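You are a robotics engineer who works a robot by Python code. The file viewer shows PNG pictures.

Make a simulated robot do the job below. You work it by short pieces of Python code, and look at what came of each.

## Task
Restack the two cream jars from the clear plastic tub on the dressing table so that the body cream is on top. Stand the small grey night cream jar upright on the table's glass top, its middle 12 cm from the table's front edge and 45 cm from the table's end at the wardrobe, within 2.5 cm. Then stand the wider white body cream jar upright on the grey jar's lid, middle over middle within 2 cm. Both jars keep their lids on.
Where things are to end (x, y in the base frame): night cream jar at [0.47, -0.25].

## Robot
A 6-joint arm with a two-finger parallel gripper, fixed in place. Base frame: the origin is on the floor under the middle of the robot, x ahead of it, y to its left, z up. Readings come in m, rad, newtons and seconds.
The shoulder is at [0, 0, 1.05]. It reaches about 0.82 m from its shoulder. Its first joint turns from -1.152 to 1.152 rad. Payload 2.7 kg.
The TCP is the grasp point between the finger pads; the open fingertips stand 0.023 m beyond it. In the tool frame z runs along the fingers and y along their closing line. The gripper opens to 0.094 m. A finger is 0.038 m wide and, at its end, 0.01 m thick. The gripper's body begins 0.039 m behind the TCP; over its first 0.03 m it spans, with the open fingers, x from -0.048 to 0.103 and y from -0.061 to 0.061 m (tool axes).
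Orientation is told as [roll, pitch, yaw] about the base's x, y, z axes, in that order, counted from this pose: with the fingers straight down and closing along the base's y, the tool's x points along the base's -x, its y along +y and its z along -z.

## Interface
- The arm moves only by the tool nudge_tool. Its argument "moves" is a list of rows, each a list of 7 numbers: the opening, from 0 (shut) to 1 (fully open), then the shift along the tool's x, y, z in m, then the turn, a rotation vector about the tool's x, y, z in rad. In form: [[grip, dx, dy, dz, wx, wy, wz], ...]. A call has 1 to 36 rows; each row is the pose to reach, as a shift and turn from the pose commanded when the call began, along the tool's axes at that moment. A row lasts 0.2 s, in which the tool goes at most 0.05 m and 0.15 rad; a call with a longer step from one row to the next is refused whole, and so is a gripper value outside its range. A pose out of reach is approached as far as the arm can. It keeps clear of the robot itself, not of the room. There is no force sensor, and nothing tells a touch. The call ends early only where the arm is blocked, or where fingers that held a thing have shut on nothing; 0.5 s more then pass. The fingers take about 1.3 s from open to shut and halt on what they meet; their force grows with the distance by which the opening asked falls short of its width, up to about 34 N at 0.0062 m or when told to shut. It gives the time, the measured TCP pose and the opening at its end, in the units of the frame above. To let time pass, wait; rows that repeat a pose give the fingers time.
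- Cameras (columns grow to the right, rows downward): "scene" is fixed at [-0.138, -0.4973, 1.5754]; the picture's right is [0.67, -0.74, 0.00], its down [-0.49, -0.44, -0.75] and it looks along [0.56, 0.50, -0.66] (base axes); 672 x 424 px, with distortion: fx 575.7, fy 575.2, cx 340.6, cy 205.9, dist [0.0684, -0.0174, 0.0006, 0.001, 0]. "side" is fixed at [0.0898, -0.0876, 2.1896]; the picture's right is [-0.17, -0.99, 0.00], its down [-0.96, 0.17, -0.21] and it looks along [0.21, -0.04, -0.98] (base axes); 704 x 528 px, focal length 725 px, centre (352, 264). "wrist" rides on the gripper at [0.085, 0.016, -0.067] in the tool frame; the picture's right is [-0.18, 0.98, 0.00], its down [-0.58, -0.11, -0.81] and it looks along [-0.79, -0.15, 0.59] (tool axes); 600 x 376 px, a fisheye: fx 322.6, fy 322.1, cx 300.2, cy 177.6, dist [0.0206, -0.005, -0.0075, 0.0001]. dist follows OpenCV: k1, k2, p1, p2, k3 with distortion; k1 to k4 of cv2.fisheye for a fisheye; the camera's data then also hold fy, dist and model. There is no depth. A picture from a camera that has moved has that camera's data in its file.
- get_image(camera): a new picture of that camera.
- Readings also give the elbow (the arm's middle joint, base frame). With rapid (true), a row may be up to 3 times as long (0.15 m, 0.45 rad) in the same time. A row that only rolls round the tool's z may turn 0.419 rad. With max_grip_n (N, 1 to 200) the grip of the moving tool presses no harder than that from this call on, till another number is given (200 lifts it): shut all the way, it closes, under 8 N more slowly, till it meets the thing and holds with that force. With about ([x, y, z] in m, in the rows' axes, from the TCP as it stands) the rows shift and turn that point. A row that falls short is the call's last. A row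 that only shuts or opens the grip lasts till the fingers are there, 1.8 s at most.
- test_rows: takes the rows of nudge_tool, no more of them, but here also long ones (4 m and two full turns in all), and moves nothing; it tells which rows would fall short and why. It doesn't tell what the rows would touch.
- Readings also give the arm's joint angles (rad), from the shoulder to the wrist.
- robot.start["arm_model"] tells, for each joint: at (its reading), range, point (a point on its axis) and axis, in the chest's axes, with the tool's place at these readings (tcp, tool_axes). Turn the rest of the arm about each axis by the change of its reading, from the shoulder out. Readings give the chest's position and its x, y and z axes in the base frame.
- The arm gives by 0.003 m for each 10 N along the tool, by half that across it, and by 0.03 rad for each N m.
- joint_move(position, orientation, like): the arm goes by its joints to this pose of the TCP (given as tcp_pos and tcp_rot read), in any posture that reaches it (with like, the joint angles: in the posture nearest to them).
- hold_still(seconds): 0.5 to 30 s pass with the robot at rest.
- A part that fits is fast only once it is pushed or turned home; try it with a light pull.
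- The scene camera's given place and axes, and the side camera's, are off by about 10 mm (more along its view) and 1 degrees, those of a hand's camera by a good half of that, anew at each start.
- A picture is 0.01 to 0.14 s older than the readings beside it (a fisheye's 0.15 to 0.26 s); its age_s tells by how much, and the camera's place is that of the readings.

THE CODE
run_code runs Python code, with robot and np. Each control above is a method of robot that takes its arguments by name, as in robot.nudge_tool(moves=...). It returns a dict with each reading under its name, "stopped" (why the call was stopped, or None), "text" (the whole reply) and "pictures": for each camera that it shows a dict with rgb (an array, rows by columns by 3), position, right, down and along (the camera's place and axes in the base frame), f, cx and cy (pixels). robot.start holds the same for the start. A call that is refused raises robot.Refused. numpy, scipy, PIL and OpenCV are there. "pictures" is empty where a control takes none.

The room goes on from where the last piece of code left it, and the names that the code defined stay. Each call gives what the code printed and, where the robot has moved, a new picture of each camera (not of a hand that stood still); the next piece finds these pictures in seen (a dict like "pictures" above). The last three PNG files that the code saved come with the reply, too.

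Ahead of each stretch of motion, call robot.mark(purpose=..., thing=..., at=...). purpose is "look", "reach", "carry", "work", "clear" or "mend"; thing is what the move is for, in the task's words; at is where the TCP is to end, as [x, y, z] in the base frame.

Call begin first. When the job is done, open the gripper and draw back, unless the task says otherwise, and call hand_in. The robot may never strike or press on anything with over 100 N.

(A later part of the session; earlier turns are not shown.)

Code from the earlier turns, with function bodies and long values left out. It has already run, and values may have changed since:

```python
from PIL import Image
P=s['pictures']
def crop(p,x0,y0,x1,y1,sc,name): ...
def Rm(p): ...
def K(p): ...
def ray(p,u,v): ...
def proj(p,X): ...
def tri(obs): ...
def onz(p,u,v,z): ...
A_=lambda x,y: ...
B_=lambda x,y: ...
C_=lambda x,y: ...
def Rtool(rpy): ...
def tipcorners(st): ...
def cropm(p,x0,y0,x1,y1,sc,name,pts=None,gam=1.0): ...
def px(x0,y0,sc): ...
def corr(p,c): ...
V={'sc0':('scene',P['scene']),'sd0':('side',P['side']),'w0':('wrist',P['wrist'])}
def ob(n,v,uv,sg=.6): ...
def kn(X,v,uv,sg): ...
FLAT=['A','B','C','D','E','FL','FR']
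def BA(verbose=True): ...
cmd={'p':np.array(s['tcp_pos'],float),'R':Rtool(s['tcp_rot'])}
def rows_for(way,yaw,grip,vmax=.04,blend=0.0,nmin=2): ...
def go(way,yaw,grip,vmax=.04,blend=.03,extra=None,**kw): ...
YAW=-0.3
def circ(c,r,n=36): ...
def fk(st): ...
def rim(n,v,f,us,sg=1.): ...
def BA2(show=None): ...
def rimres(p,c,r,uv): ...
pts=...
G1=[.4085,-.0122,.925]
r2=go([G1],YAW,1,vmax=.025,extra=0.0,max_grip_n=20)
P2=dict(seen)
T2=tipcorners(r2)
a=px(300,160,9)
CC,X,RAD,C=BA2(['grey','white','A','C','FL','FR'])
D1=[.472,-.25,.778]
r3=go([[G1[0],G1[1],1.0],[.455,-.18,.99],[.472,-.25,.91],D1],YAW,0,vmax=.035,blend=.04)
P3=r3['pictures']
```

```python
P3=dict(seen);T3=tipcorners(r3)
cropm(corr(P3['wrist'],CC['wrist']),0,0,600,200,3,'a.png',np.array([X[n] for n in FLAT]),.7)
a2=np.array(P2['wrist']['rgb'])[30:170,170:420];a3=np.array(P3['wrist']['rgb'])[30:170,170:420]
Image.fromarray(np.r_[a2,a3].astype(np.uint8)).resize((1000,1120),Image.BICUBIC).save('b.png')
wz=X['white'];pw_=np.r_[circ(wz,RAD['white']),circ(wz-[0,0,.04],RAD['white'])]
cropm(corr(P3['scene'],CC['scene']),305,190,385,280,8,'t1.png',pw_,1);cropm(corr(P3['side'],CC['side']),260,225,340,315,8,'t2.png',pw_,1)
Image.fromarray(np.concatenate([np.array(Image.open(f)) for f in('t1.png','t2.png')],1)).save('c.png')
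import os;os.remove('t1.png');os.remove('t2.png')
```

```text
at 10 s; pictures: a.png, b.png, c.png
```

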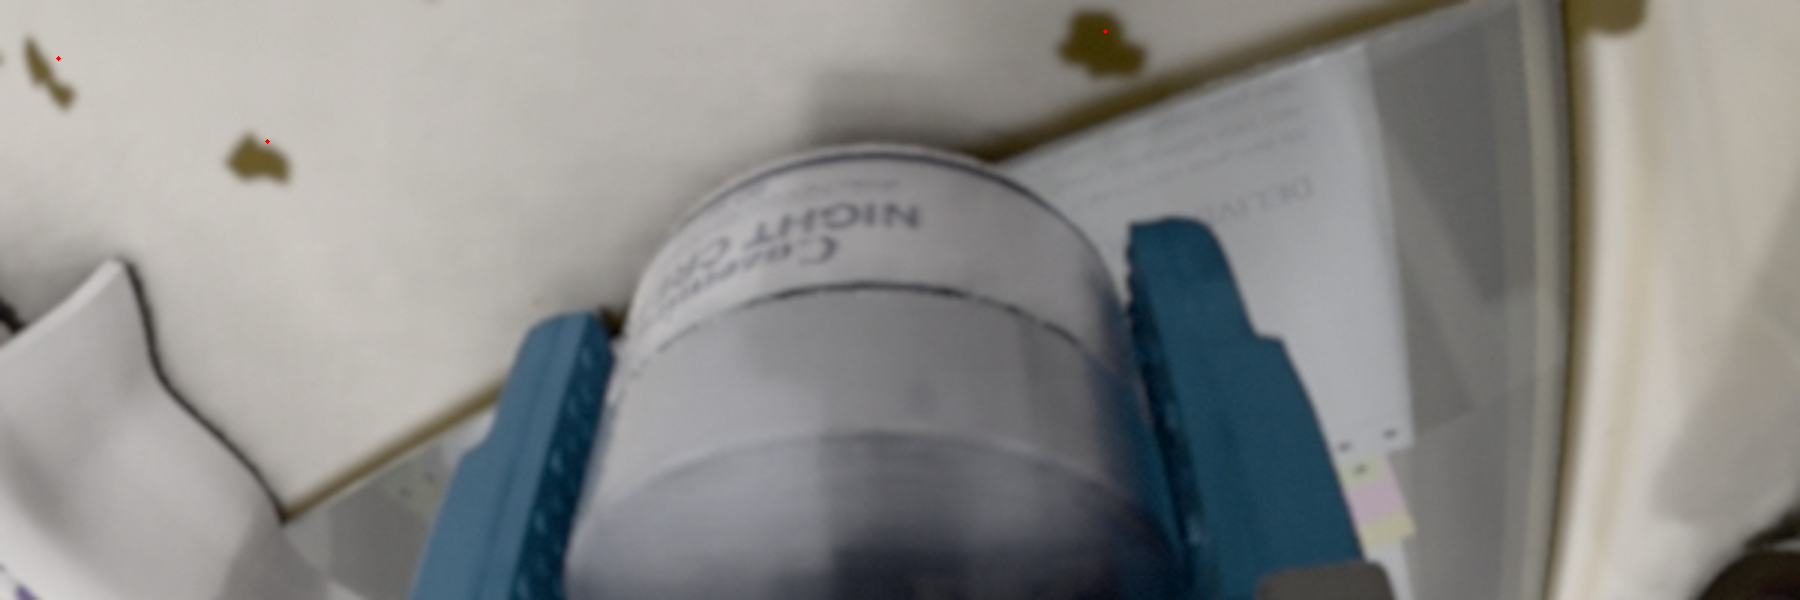

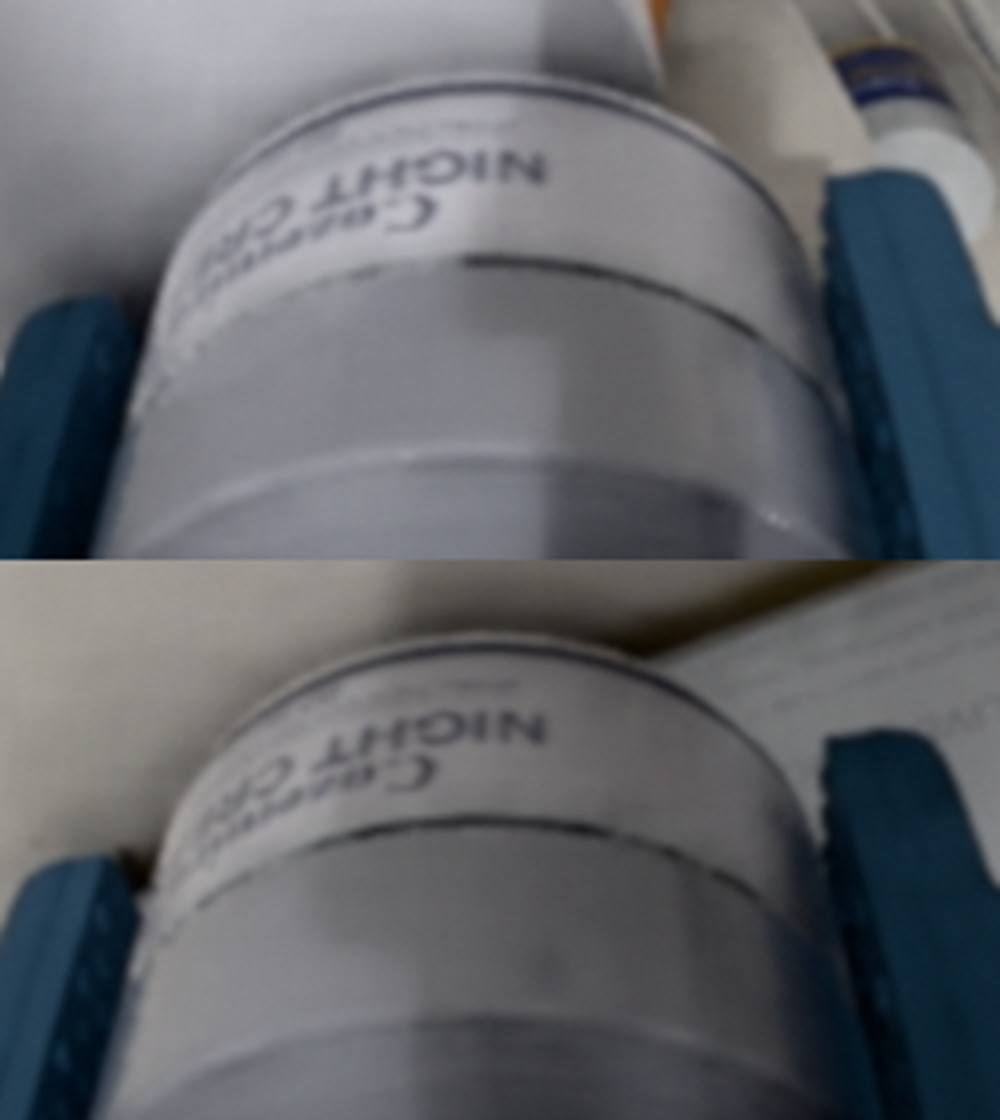

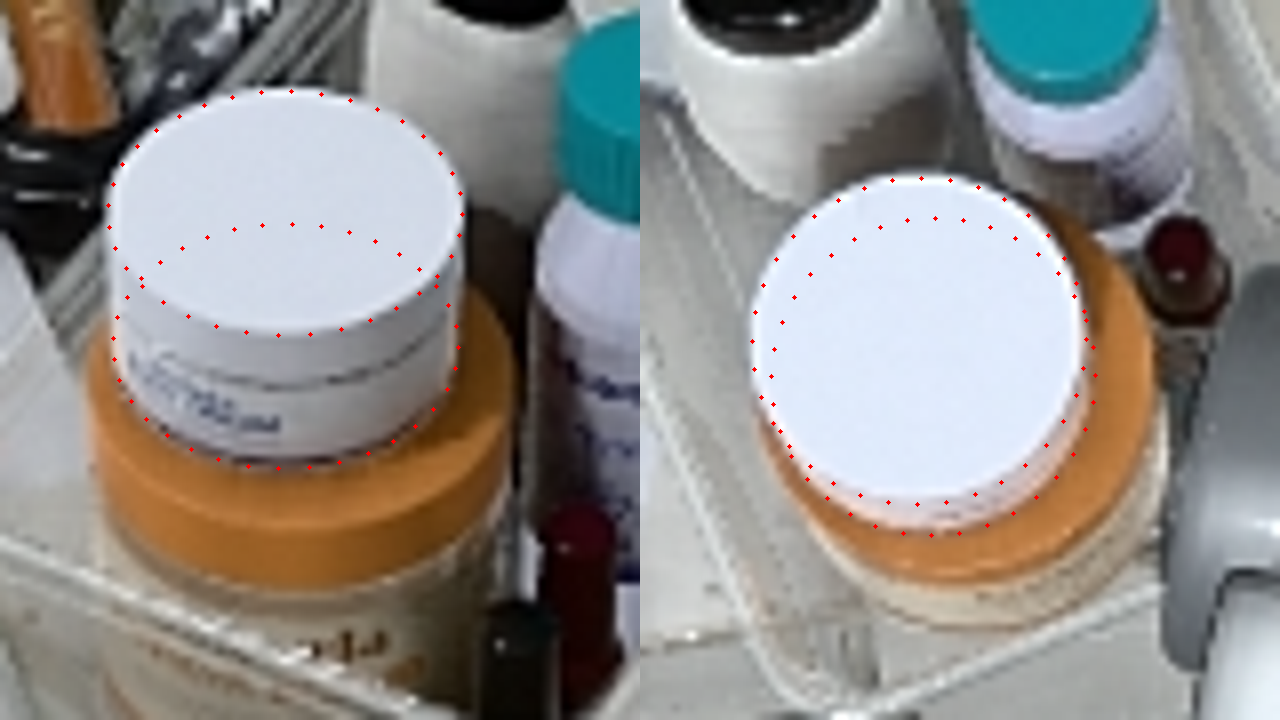

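```python
V['w3']=('wrist',P3['wrist'])
a=px(0,0,3)
for n,u in dict(B=(1100,46),C=(257,161),D=(48,76)).items(): ob(n,'w3',a(*u),1.)
rim('white','sc0',px(305,190,8),[(104,210),(160,122),(285,87),(410,122),(466,210),(410,300),(285,333),(160,300)])
rim('white','sd0',px(260,225,8),[(110,338),(158,222),(277,173),(395,222),(444,338),(395,455),(277,502),(158,455)])
X['orange']=np.array([.38,-.03,.853])
rim('orange','sc0',px(305,190,8),[(86,380),(130,478),(210,520),(300,532),(400,512),(480,460),(514,380),(495,315),(97,335)])
rim('orange','sd0',px(260,225,8),[(118,430),(160,515),(230,563),(310,575),(420,540),(490,460),(508,375),(480,280),(420,215)])
rim('orange','w0',px(80,0,8),[(240,250),(275,140),(370,62),(470,50),(600,100),(690,200),(725,320),(700,420)],1.5)
CC,X,RAD,C=BA2(['grey','white','orange','A','B','C','FL','FR'])
print('jar bottom',r3['tcp_pos'][2]-(r2['tcp_pos'][2]-X['white'][2]),fk(r2),fk(r3))
print('polish',tri([(C['sc0'],*px(305,190,8)(575,530)),(C['sd0'],*px(260,225,8)(540,248))]),tri([(C['sc0'],*px(270,130,6)(600,828)),(C['sd0'],*px(220,160,6)(686,662))]))
```

```text
cost 64.29799320301929 224 table z 0.7497 0.0014
[[-0.0021  0.0097 -0.0012 -0.016  -0.0016 -0.0025]
 [-0.0092 -0.0022  0.0131 -0.0017  0.0001  0.006 ]
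 [ 0.0015 -0.001  -0.0032 -0.0054  0.0009  0.0022]]
[[ 0.0001 -0.0003 -0.0004  0.0028 -0.0002  0.0026]
 [-0.0001  0.0016 -0.0001 -0.0053  0.0023 -0.0041]
 [-0.     -0.0004  0.      0.0008 -0.0022  0.001 ]
 [ 0.0002 -0.0007 -0.0001  0.0011  0.0001  0.0012]]
{'grey': np.float64(0.0324), 'orange': np.float64(0.0463), 'teal': np.float64(0.0212), 'white': np.float64(0.0379)}
A [ 0.4091 -0.196   0.7496] [0.001  0.001  0.0014]
B [ 0.442  -0.2071  0.7496] [0.001  0.0008 0.0013]
C [ 0.3998 -0.3017  0.7498] [0.001  0.0012 0.0014]
FL [ 0.4495 -0.1539  0.7496] [0.0014 0.0012 0.0016]
FR [ 0.4499 -0.5251  0.7494] [0.0017 0.0021 0.0016]
grey [ 0.4078 -0.012   0.9405] [0.0008 0.0006 0.001 ]
orange [ 0.3808 -0.0281  0.8503] [0.001  0.0008 0.0015]
white [ 0.3816 -0.0233  0.8959] [0.0008 0.0006 0.0009]
[]
jar bottom 0.7482258943553424 (array([ 0.4083, -0.0123,  0.926 ]), array([-0.0023,  0.0018, -0.3004])) (array([ 0.4713, -0.2499,  0.7781]), array([-0.0013,  0.0017, -0.3014]))
polish (array([ 0.4092, -0.0852,  0.8187]), [0.0005, 0.0005]) (array([ 0.3795, -0.0937,  0.8188]), [0.0, 0.0])
at 10 s; pictures: none, as the robot has not moved
```

```python
def release(to,yaw,vmax=.035,blend=.04):
    rows,p,R1=rows_for(to,yaw,1,vmax,blend)
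    r=robot.nudge_tool(moves=[[1.,0,0,0,0,0,0]]+rows);cmd['p']=p;cmd['R']=R1
    print(r['stopped'],r['text']);return r
robot.mark(purpose='clear',thing='night cream jar',at=[.472,-.25,.855])
r4=release([[.472,-.25,.855]],YAW)
```

```text
None clock: 12.2
tcp_pos: [0.4696, -0.2494, 0.8564]
tcp_rot: [-0.003, -0.001, -0.303]
gripper_width: 0.094
joint angles: [0.396, 0.92, 0.0, 1.381, -0.002, 0.841, -0.094]
elbow: [0.2486, -0.1079, 1.2241]
joints allow a turn about the tool's z of: [2.967, -2.793]
chest position: [0.0011, -0.0004, 1.0502]
chest axes: [[1.0, 0.0, 0.0], [0.0, 1.0, 0.0], [0.0, 0.0, 1.0]]
at 12 s; pictures: scene, wrist, side
```

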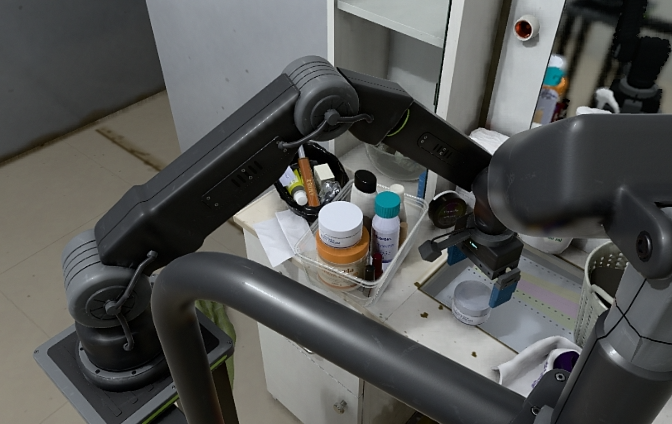

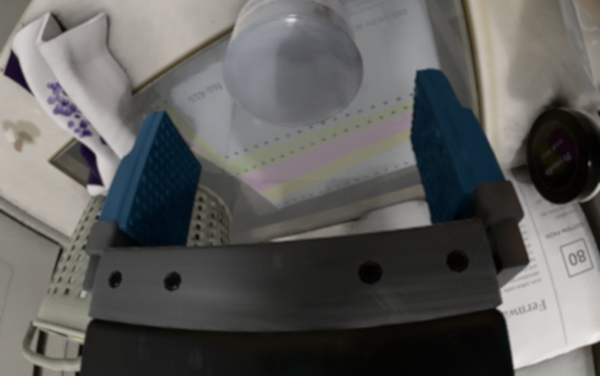

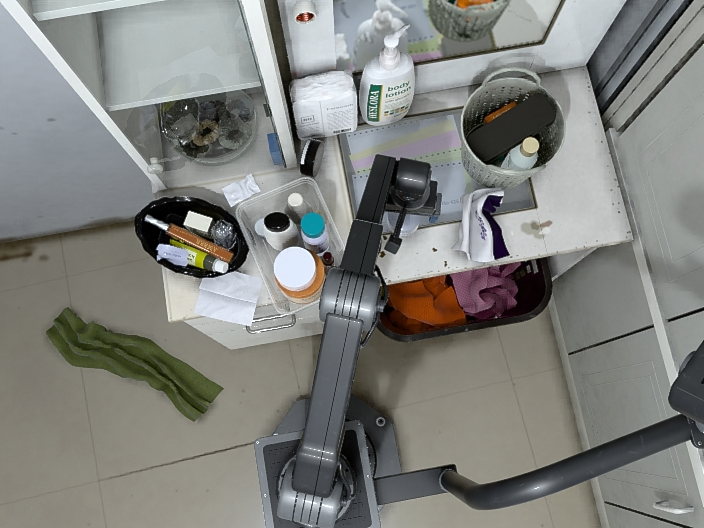

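```python
P4=dict(seen)
G2=[.3825,-.0233,.881]
robot.mark(purpose='reach',thing='body cream jar',at=G2)
r5=go([[.472,-.25,.91],[.44,-.18,.99],[G2[0],G2[1],.995],G2],YAW,1,vmax=.035,blend=.04)
```

```text
None clock: 16.5
tcp_pos: [0.3815, -0.0226, 0.8804]
tcp_rot: [-0.003, 0.001, -0.303]
gripper_width: 0.094
joint angles: [-0.07, 0.536, 0.0, 2.059, -0.002, 0.55, 0.374]
elbow: [0.186, 0.011, 1.3133]
joints allow a turn about the tool's z of: [2.618, -3.316]
chest position: [0.0011, -0.0004, 1.0502]
chest axes: [[1.0, 0.0, 0.0], [0.0, 1.0, 0.0], [0.0, 0.0, 1.0]]
at 17 s; pictures: scene, wrist, side
```

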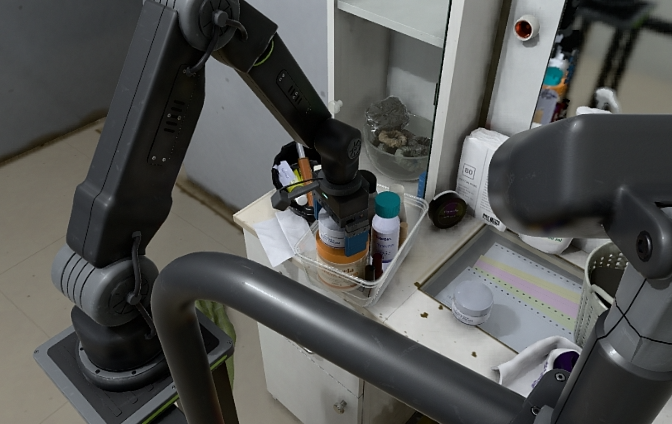

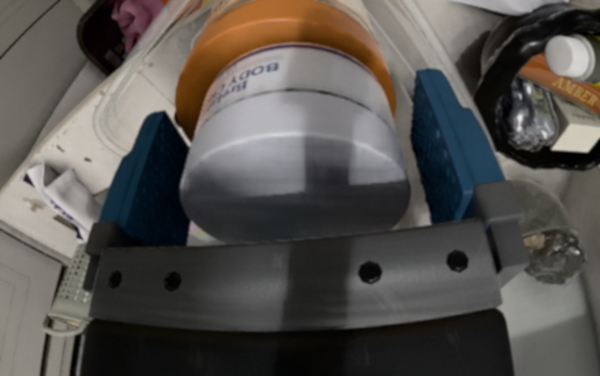

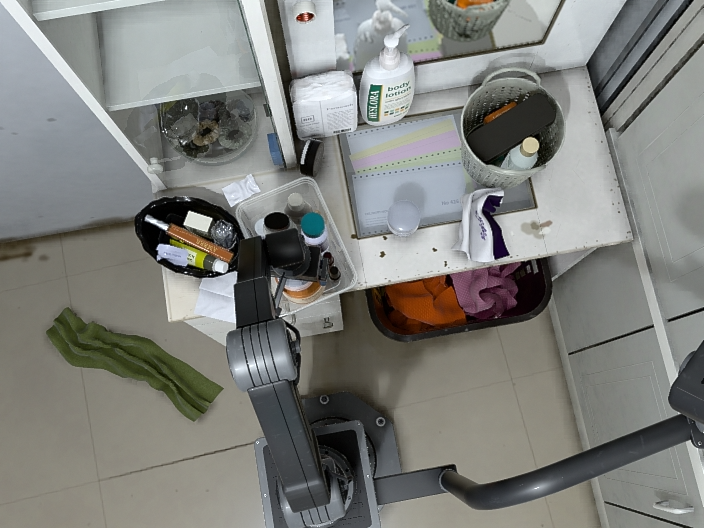

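```python
P5=dict(seen)
r6=robot.nudge_tool(moves=[[0.,0,0,0,0,0,0]],max_grip_n=20);print(r6['stopped'],r6['text'])
def pair(PP,pts,name,b1=(435,255,515,340),b2=(365,175,445,260),sc=8):
    cropm(corr(PP['scene'],CC['scene']),*b1,sc,'t1.png',pts,1);cropm(corr(PP['side'],CC['side']),*b2,sc,'t2.png',pts,1)
    Image.fromarray(np.concatenate([np.array(Image.open(f)) for f in('t1.png','t2.png')],1)).save(name);os.remove('t1.png');os.remove('t2.png')
pg=np.r_[circ([.4705,-.2497,.7945],.0324),circ([.4705,-.2497,.7535],.0324)]
pair(P5,pg,'a.png')
cropm(corr(P4['wrist'],CC['wrist']),190,0,410,160,5,'b.png',pg,.8)
cropm(corr(P5['wrist'],CC['wrist']),120,0,480,260,3,'c.png',np.r_[circ(X['white'],RAD['white']),circ([*X['white'][:2],X['orange'][2]],RAD['white']),circ(X['orange'],RAD['orange'])],.8)
```

```text
None clock: 17.9
tcp_pos: [0.3801, -0.0225, 0.8827]
tcp_rot: [-0.003, -0.001, -0.303]
gripper_width: 0.0752
joint angles: [-0.07, 0.532, 0.0, 2.058, -0.002, 0.552, 0.374]
elbow: [0.1863, 0.0098, 1.3101]
joints allow a turn about the tool's z of: [2.618, -3.316]
chest position: [0.0011, -0.0004, 1.0502]
chest axes: [[1.0, 0.0, 0.0], [0.0, 1.0, 0.0], [0.0, 0.0, 1.0]]
at 18 s; pictures: scene, wrist, side, a.png, b.png, c.png
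```

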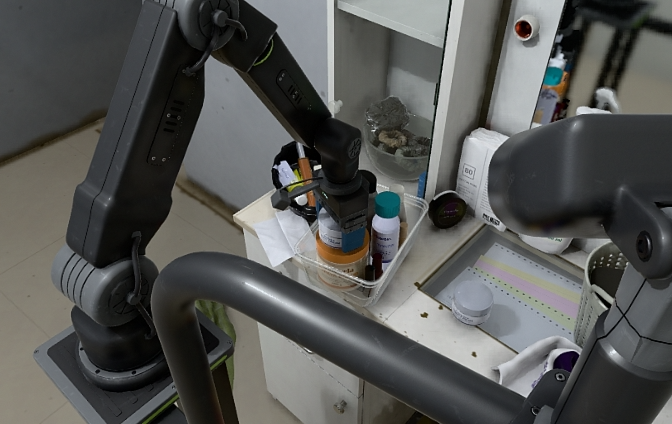

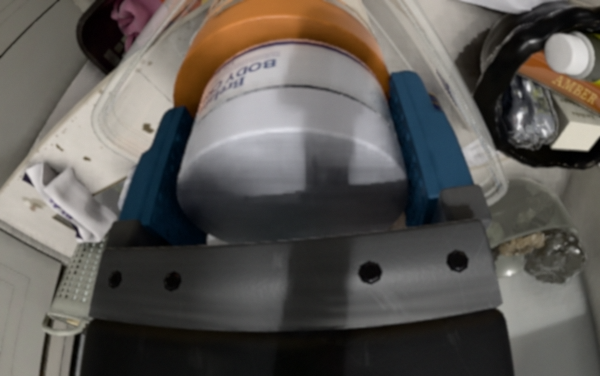

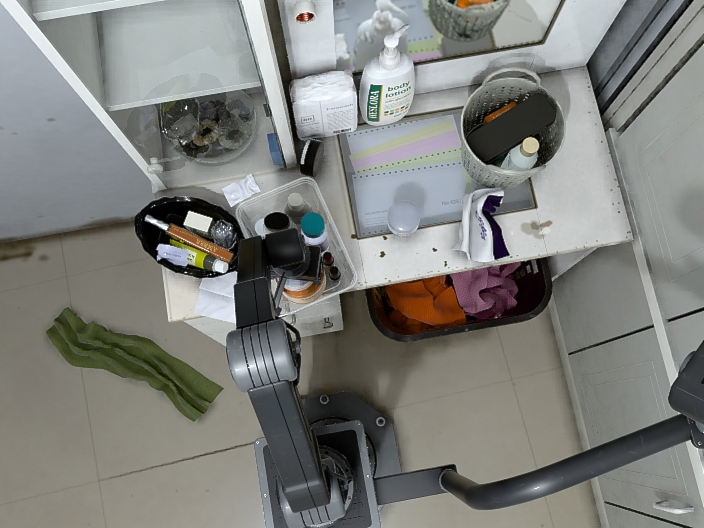

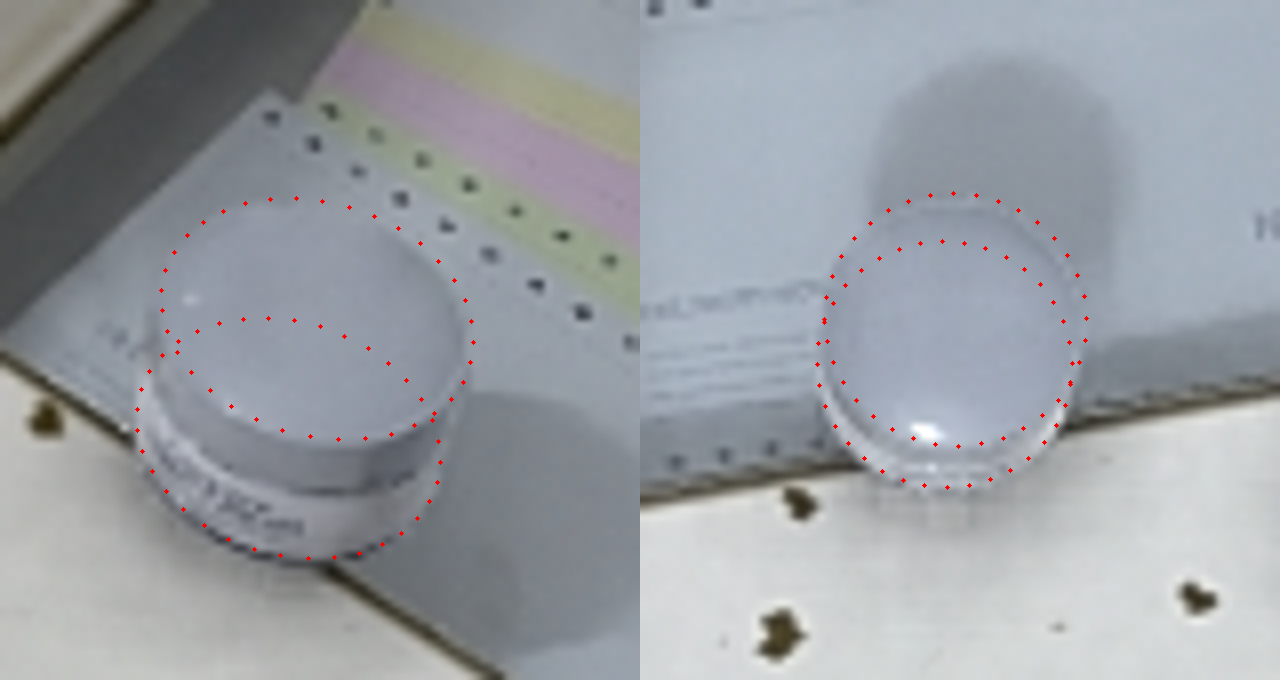

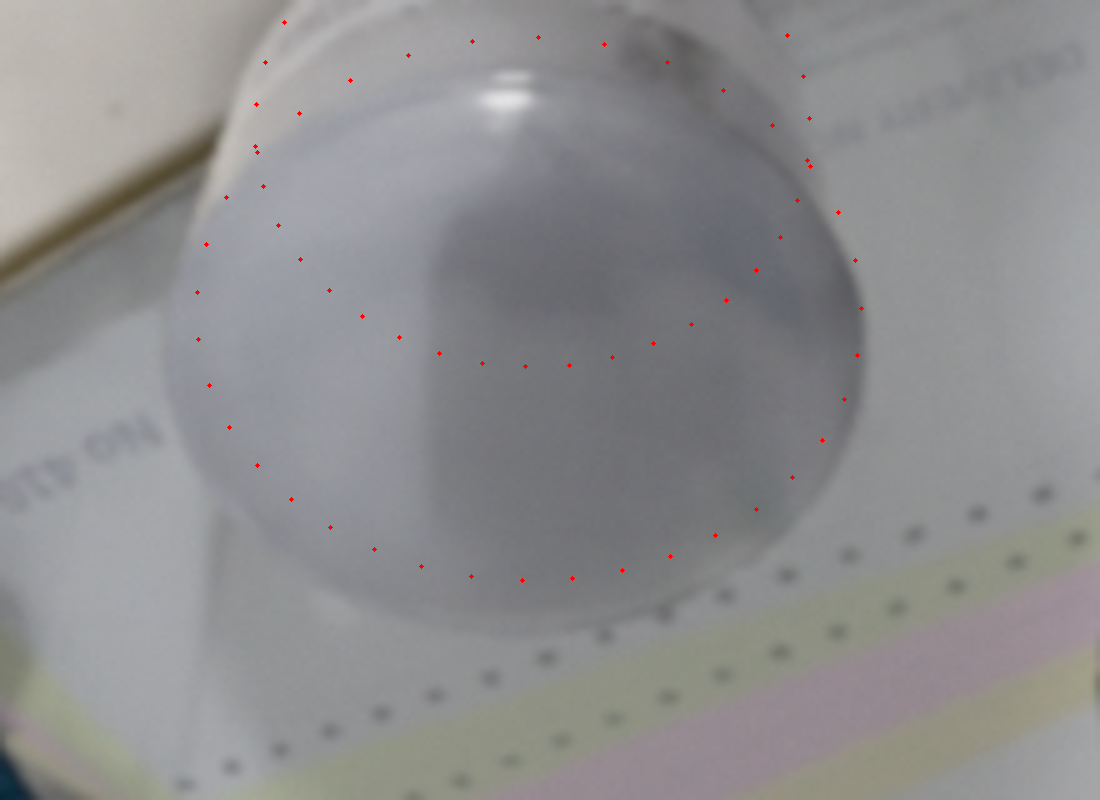

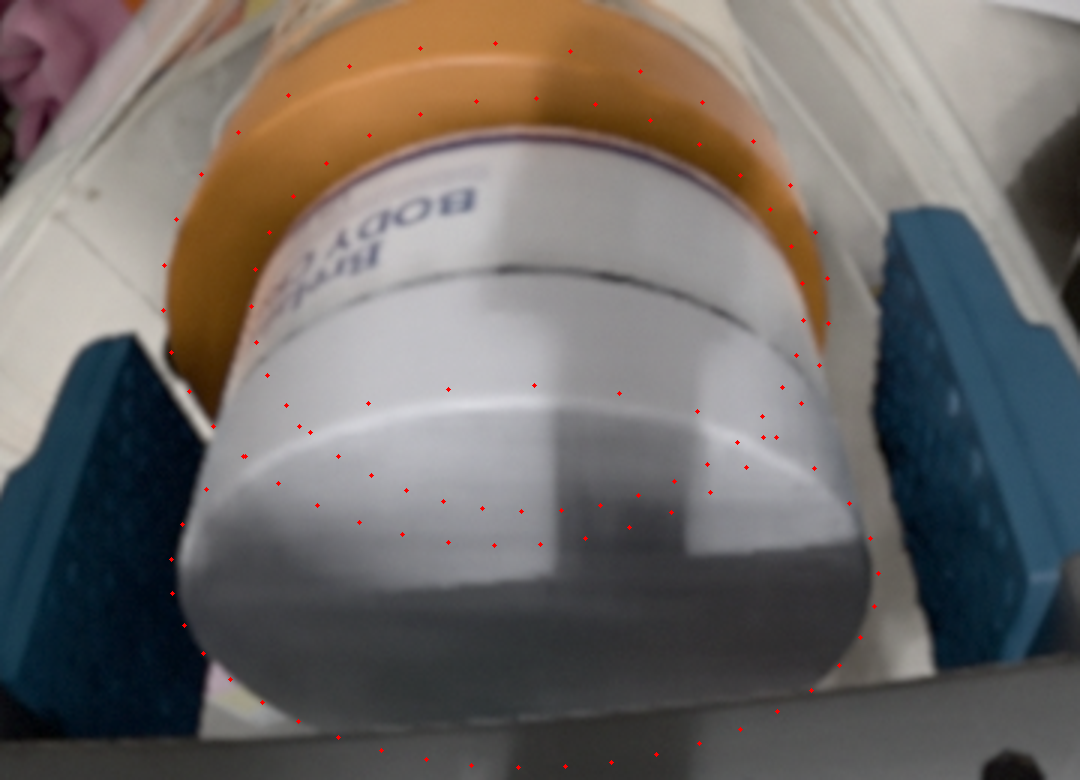

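```python
P6=dict(seen)
D2=[.4715,-.25,.823]
robot.mark(purpose='carry',thing='body cream jar',at=D2)
r7=go([[G2[0],G2[1],1.0],[.44,-.18,.99],[D2[0],D2[1],.93],D2],YAW,0,vmax=.033,blend=.04)
```

```text
None clock: 22.5
tcp_pos: [0.4723, -0.2504, 0.8291]
tcp_rot: [-0.002, -0.003, -0.302]
gripper_width: 0.0755
joint angles: [0.396, 0.984, 0.0, 1.356, -0.002, 0.799, -0.094]
elbow: [0.2572, -0.1094, 1.2036]
joints allow a turn about the tool's z of: [2.967, -2.793]
chest position: [0.0009, -0.0003, 1.0502]
chest axes: [[1.0, 0.0, 0.0002], [0.0, 1.0, -0.0001], [-0.0002, 0.0001, 1.0]]
at 23 s; pictures: scene, wrist, side
```

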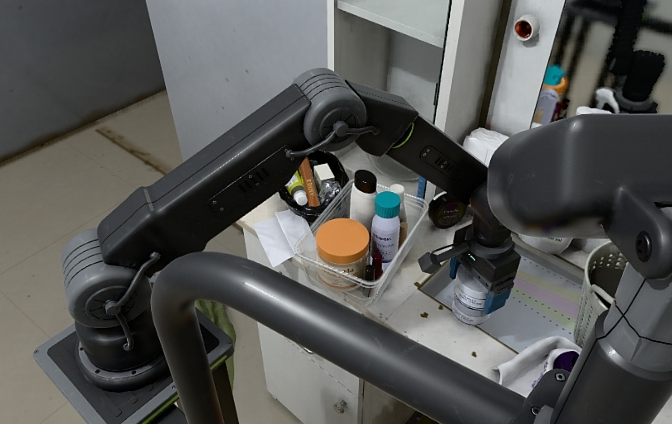

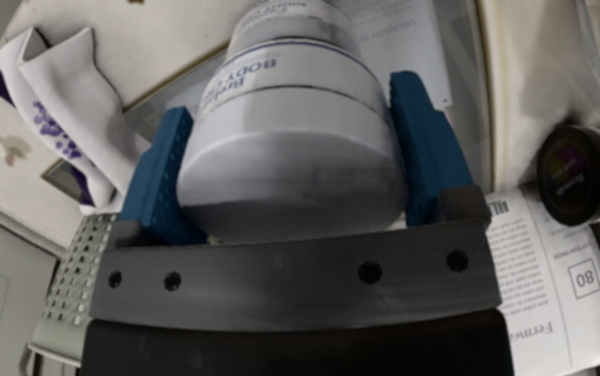

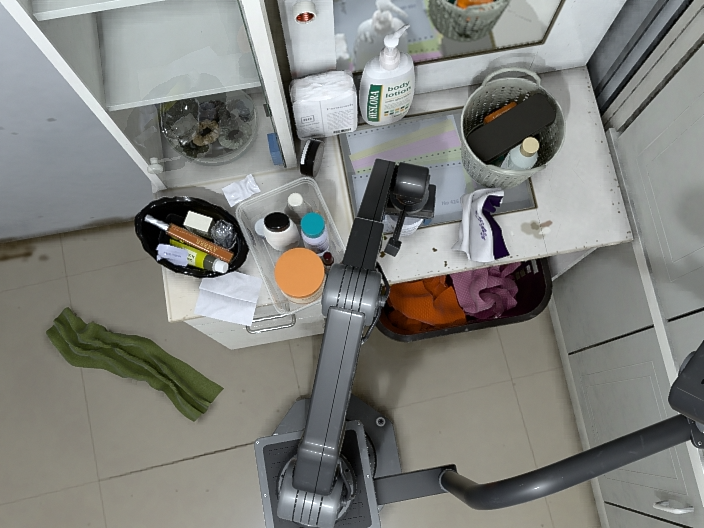

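```python
P7=dict(seen)
pg=np.r_[circ([.4705,-.2497,.7535],.0324),circ([.4705,-.2497,.801],.038)]
pair(P7,pg,'a.png',(435,245,515,330))
a2=np.array(P6['wrist']['rgb'])[0:160,160:430];a3=np.array(P7['wrist']['rgb'])[0:160,160:430]
Image.fromarray(np.r_[a2,a3].astype(np.uint8)).resize((945,1120),Image.BICUBIC).save('b.png')
print(fk(r6),fk(r7))
```

```text
(array([ 0.3819, -0.0226,  0.882 ]), array([-1.300e-03,  1.000e-04, -3.022e-01])) (array([ 0.4729, -0.2506,  0.8296]), array([-0.0018, -0.0023, -0.3005]))
at 23 s; pictures: a.png, b.png
```

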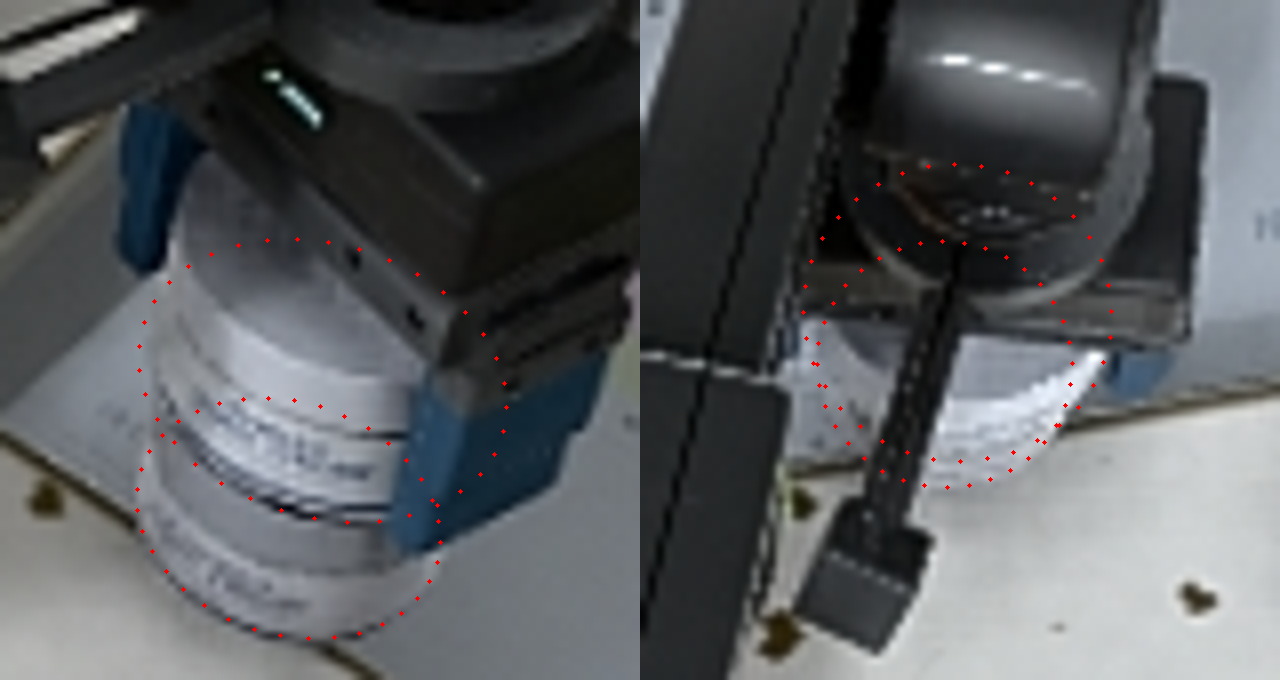

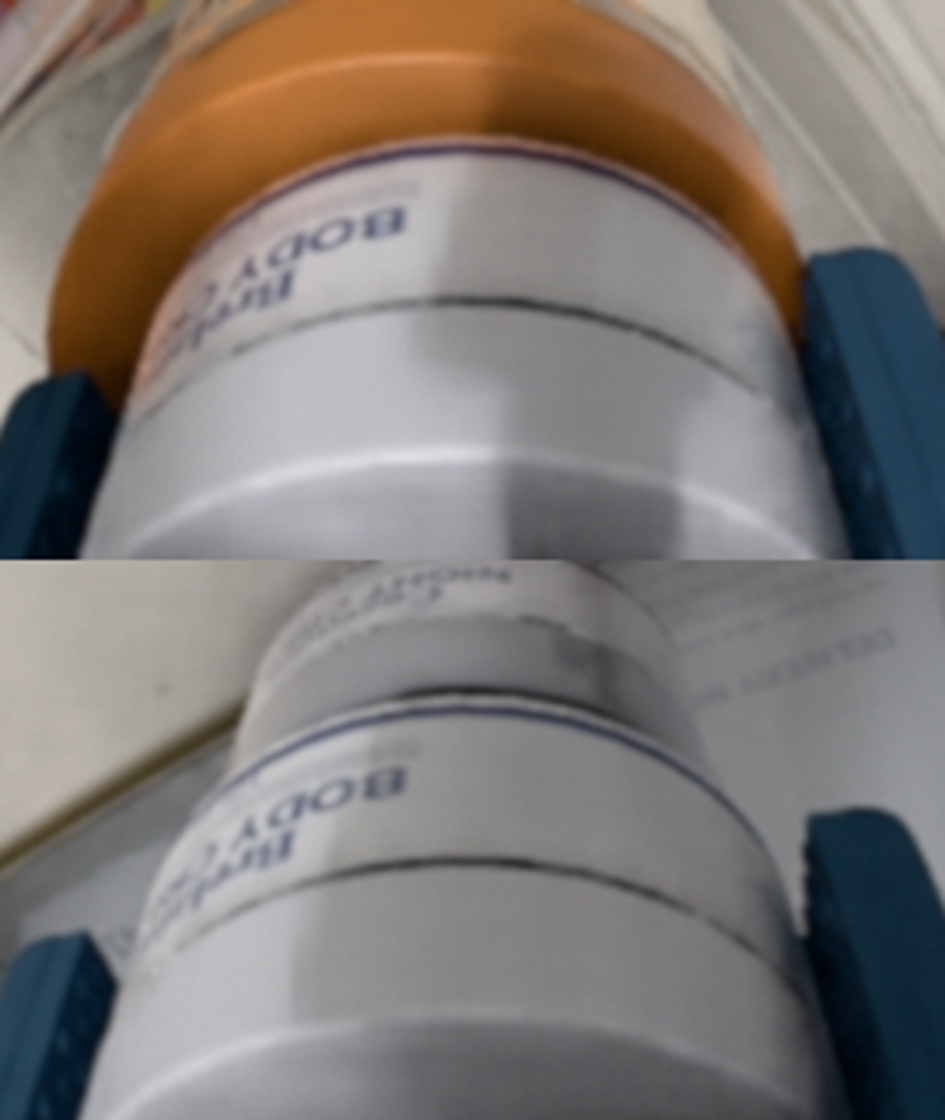

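```python
E=[D2[0],D2[1],.97]
robot.mark(purpose='clear',thing='body cream jar',at=E)
rows,p,R1=rows_for([[E[0],E[1],E[2]-.004]],YAW,1,.035,0)
rows=[[0.,0,0,-.004,0,0,0],[1.,0,0,-.004,0,0,0]]+[[r_[0],r_[1],r_[2],r_[3]-.004,*r_[4:]] for r_ in rows]
r8=robot.nudge_tool(moves=rows);cmd['p']=np.array(E);print(r8['stopped'],r8['text'])
```

```text
None clock: 25.3
tcp_pos: [0.469, -0.2491, 0.9698]
tcp_rot: [-0.001, -0.006, -0.3]
gripper_width: 0.094
joint angles: [0.396, 0.726, 0.0, 1.346, -0.002, 1.066, -0.094]
elbow: [0.2155, -0.0903, 1.27]
joints allow a turn about the tool's z of: [2.967, -2.793]
chest position: [0.0011, -0.0004, 1.0502]
chest axes: [[1.0, 0.0, 0.0], [0.0, 1.0, 0.0], [0.0, 0.0, 1.0]]
at 25 s; pictures: scene, wrist, side
```

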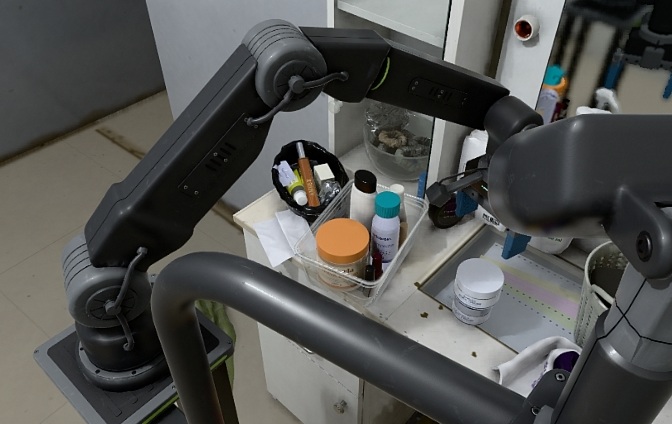

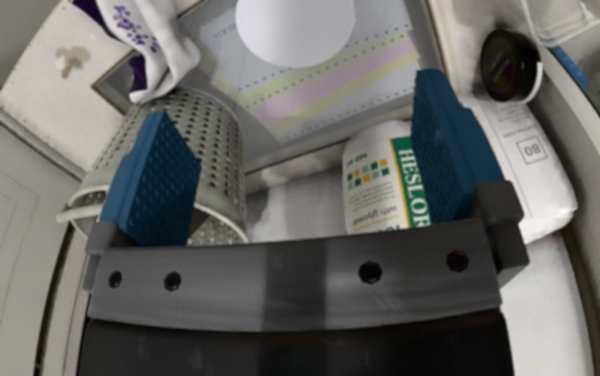

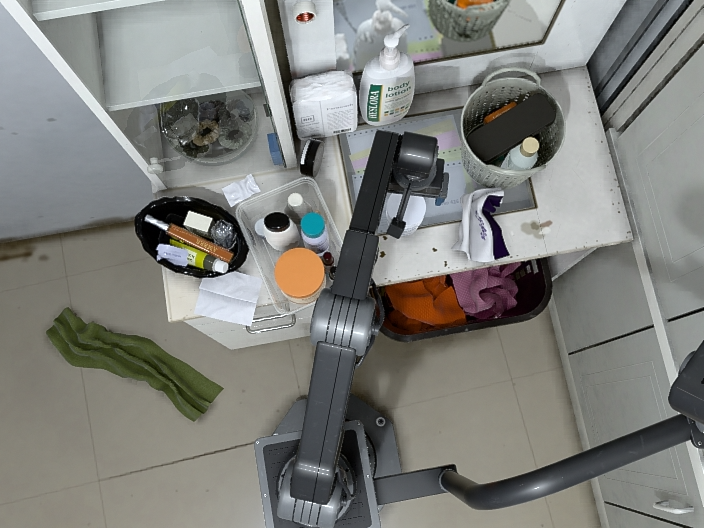

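```python
P8=dict(seen)
pair(P8,np.r_[circ([.47,-.25,.7535],.0324),circ([.47,-.25,.8405],.038)],'a.png',(435,245,515,330))
Image.fromarray(np.concatenate([np.array(q['scene']['rgb'])[135:315,245:435] for q in(P,P8)],1).astype(np.uint8)).resize((1520,720),Image.BICUBIC).save('b.png')
for uv in[(372,287),(450,274),(632,240),(587,68)]: print(uv,onz(C['sd0'],*uv,.7497))
```

```text
(372, 287) [ 0.3461 -0.1633  0.7497]
(450, 274) [ 0.3443 -0.3223  0.7497]
(632, 240) [ 0.3477 -0.6997  0.7497]
(587, 68) [ 0.732  -0.7025  0.7497]
at 25 s; pictures: a.png, b.png
```

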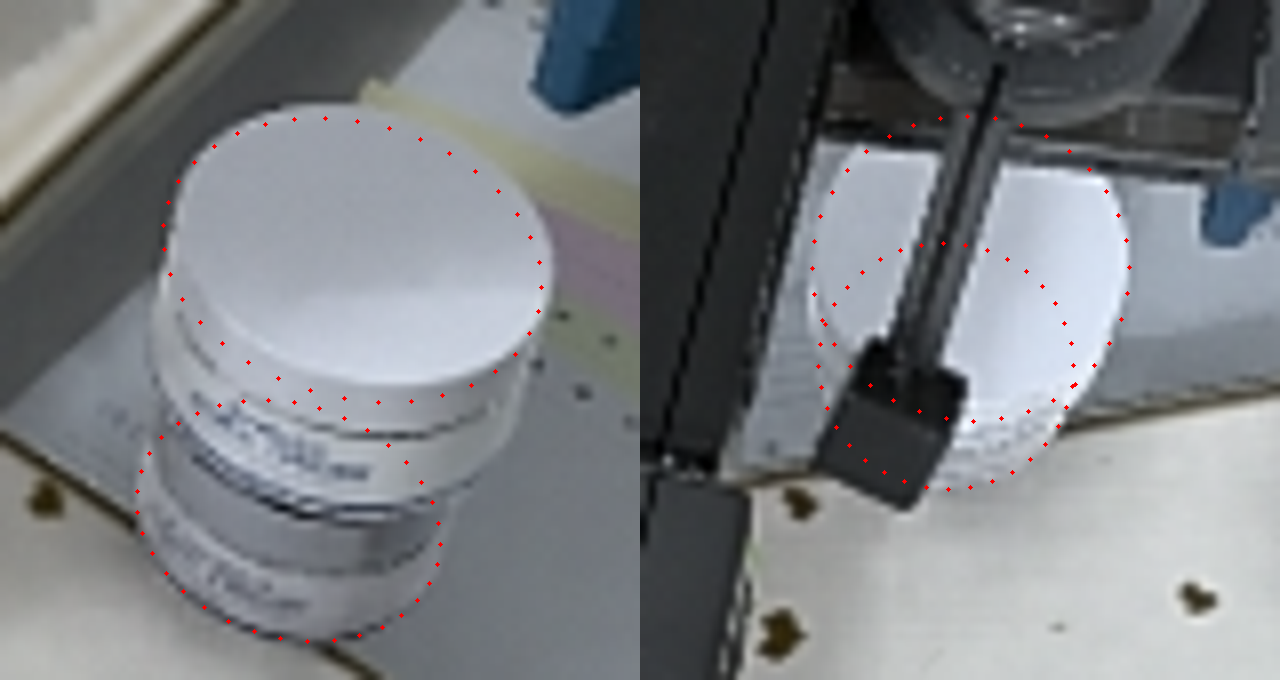

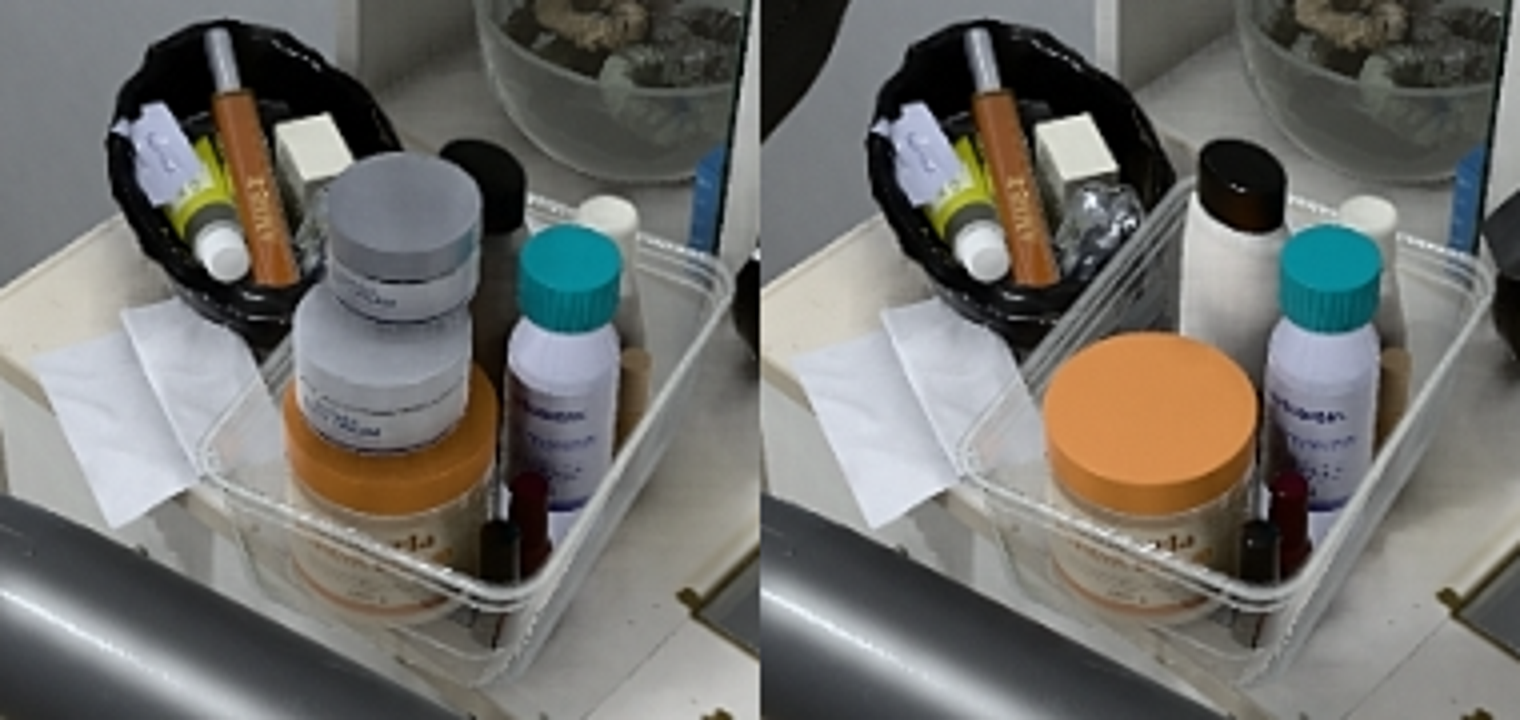

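Request:
hand_in()

```text
Handed in.
```

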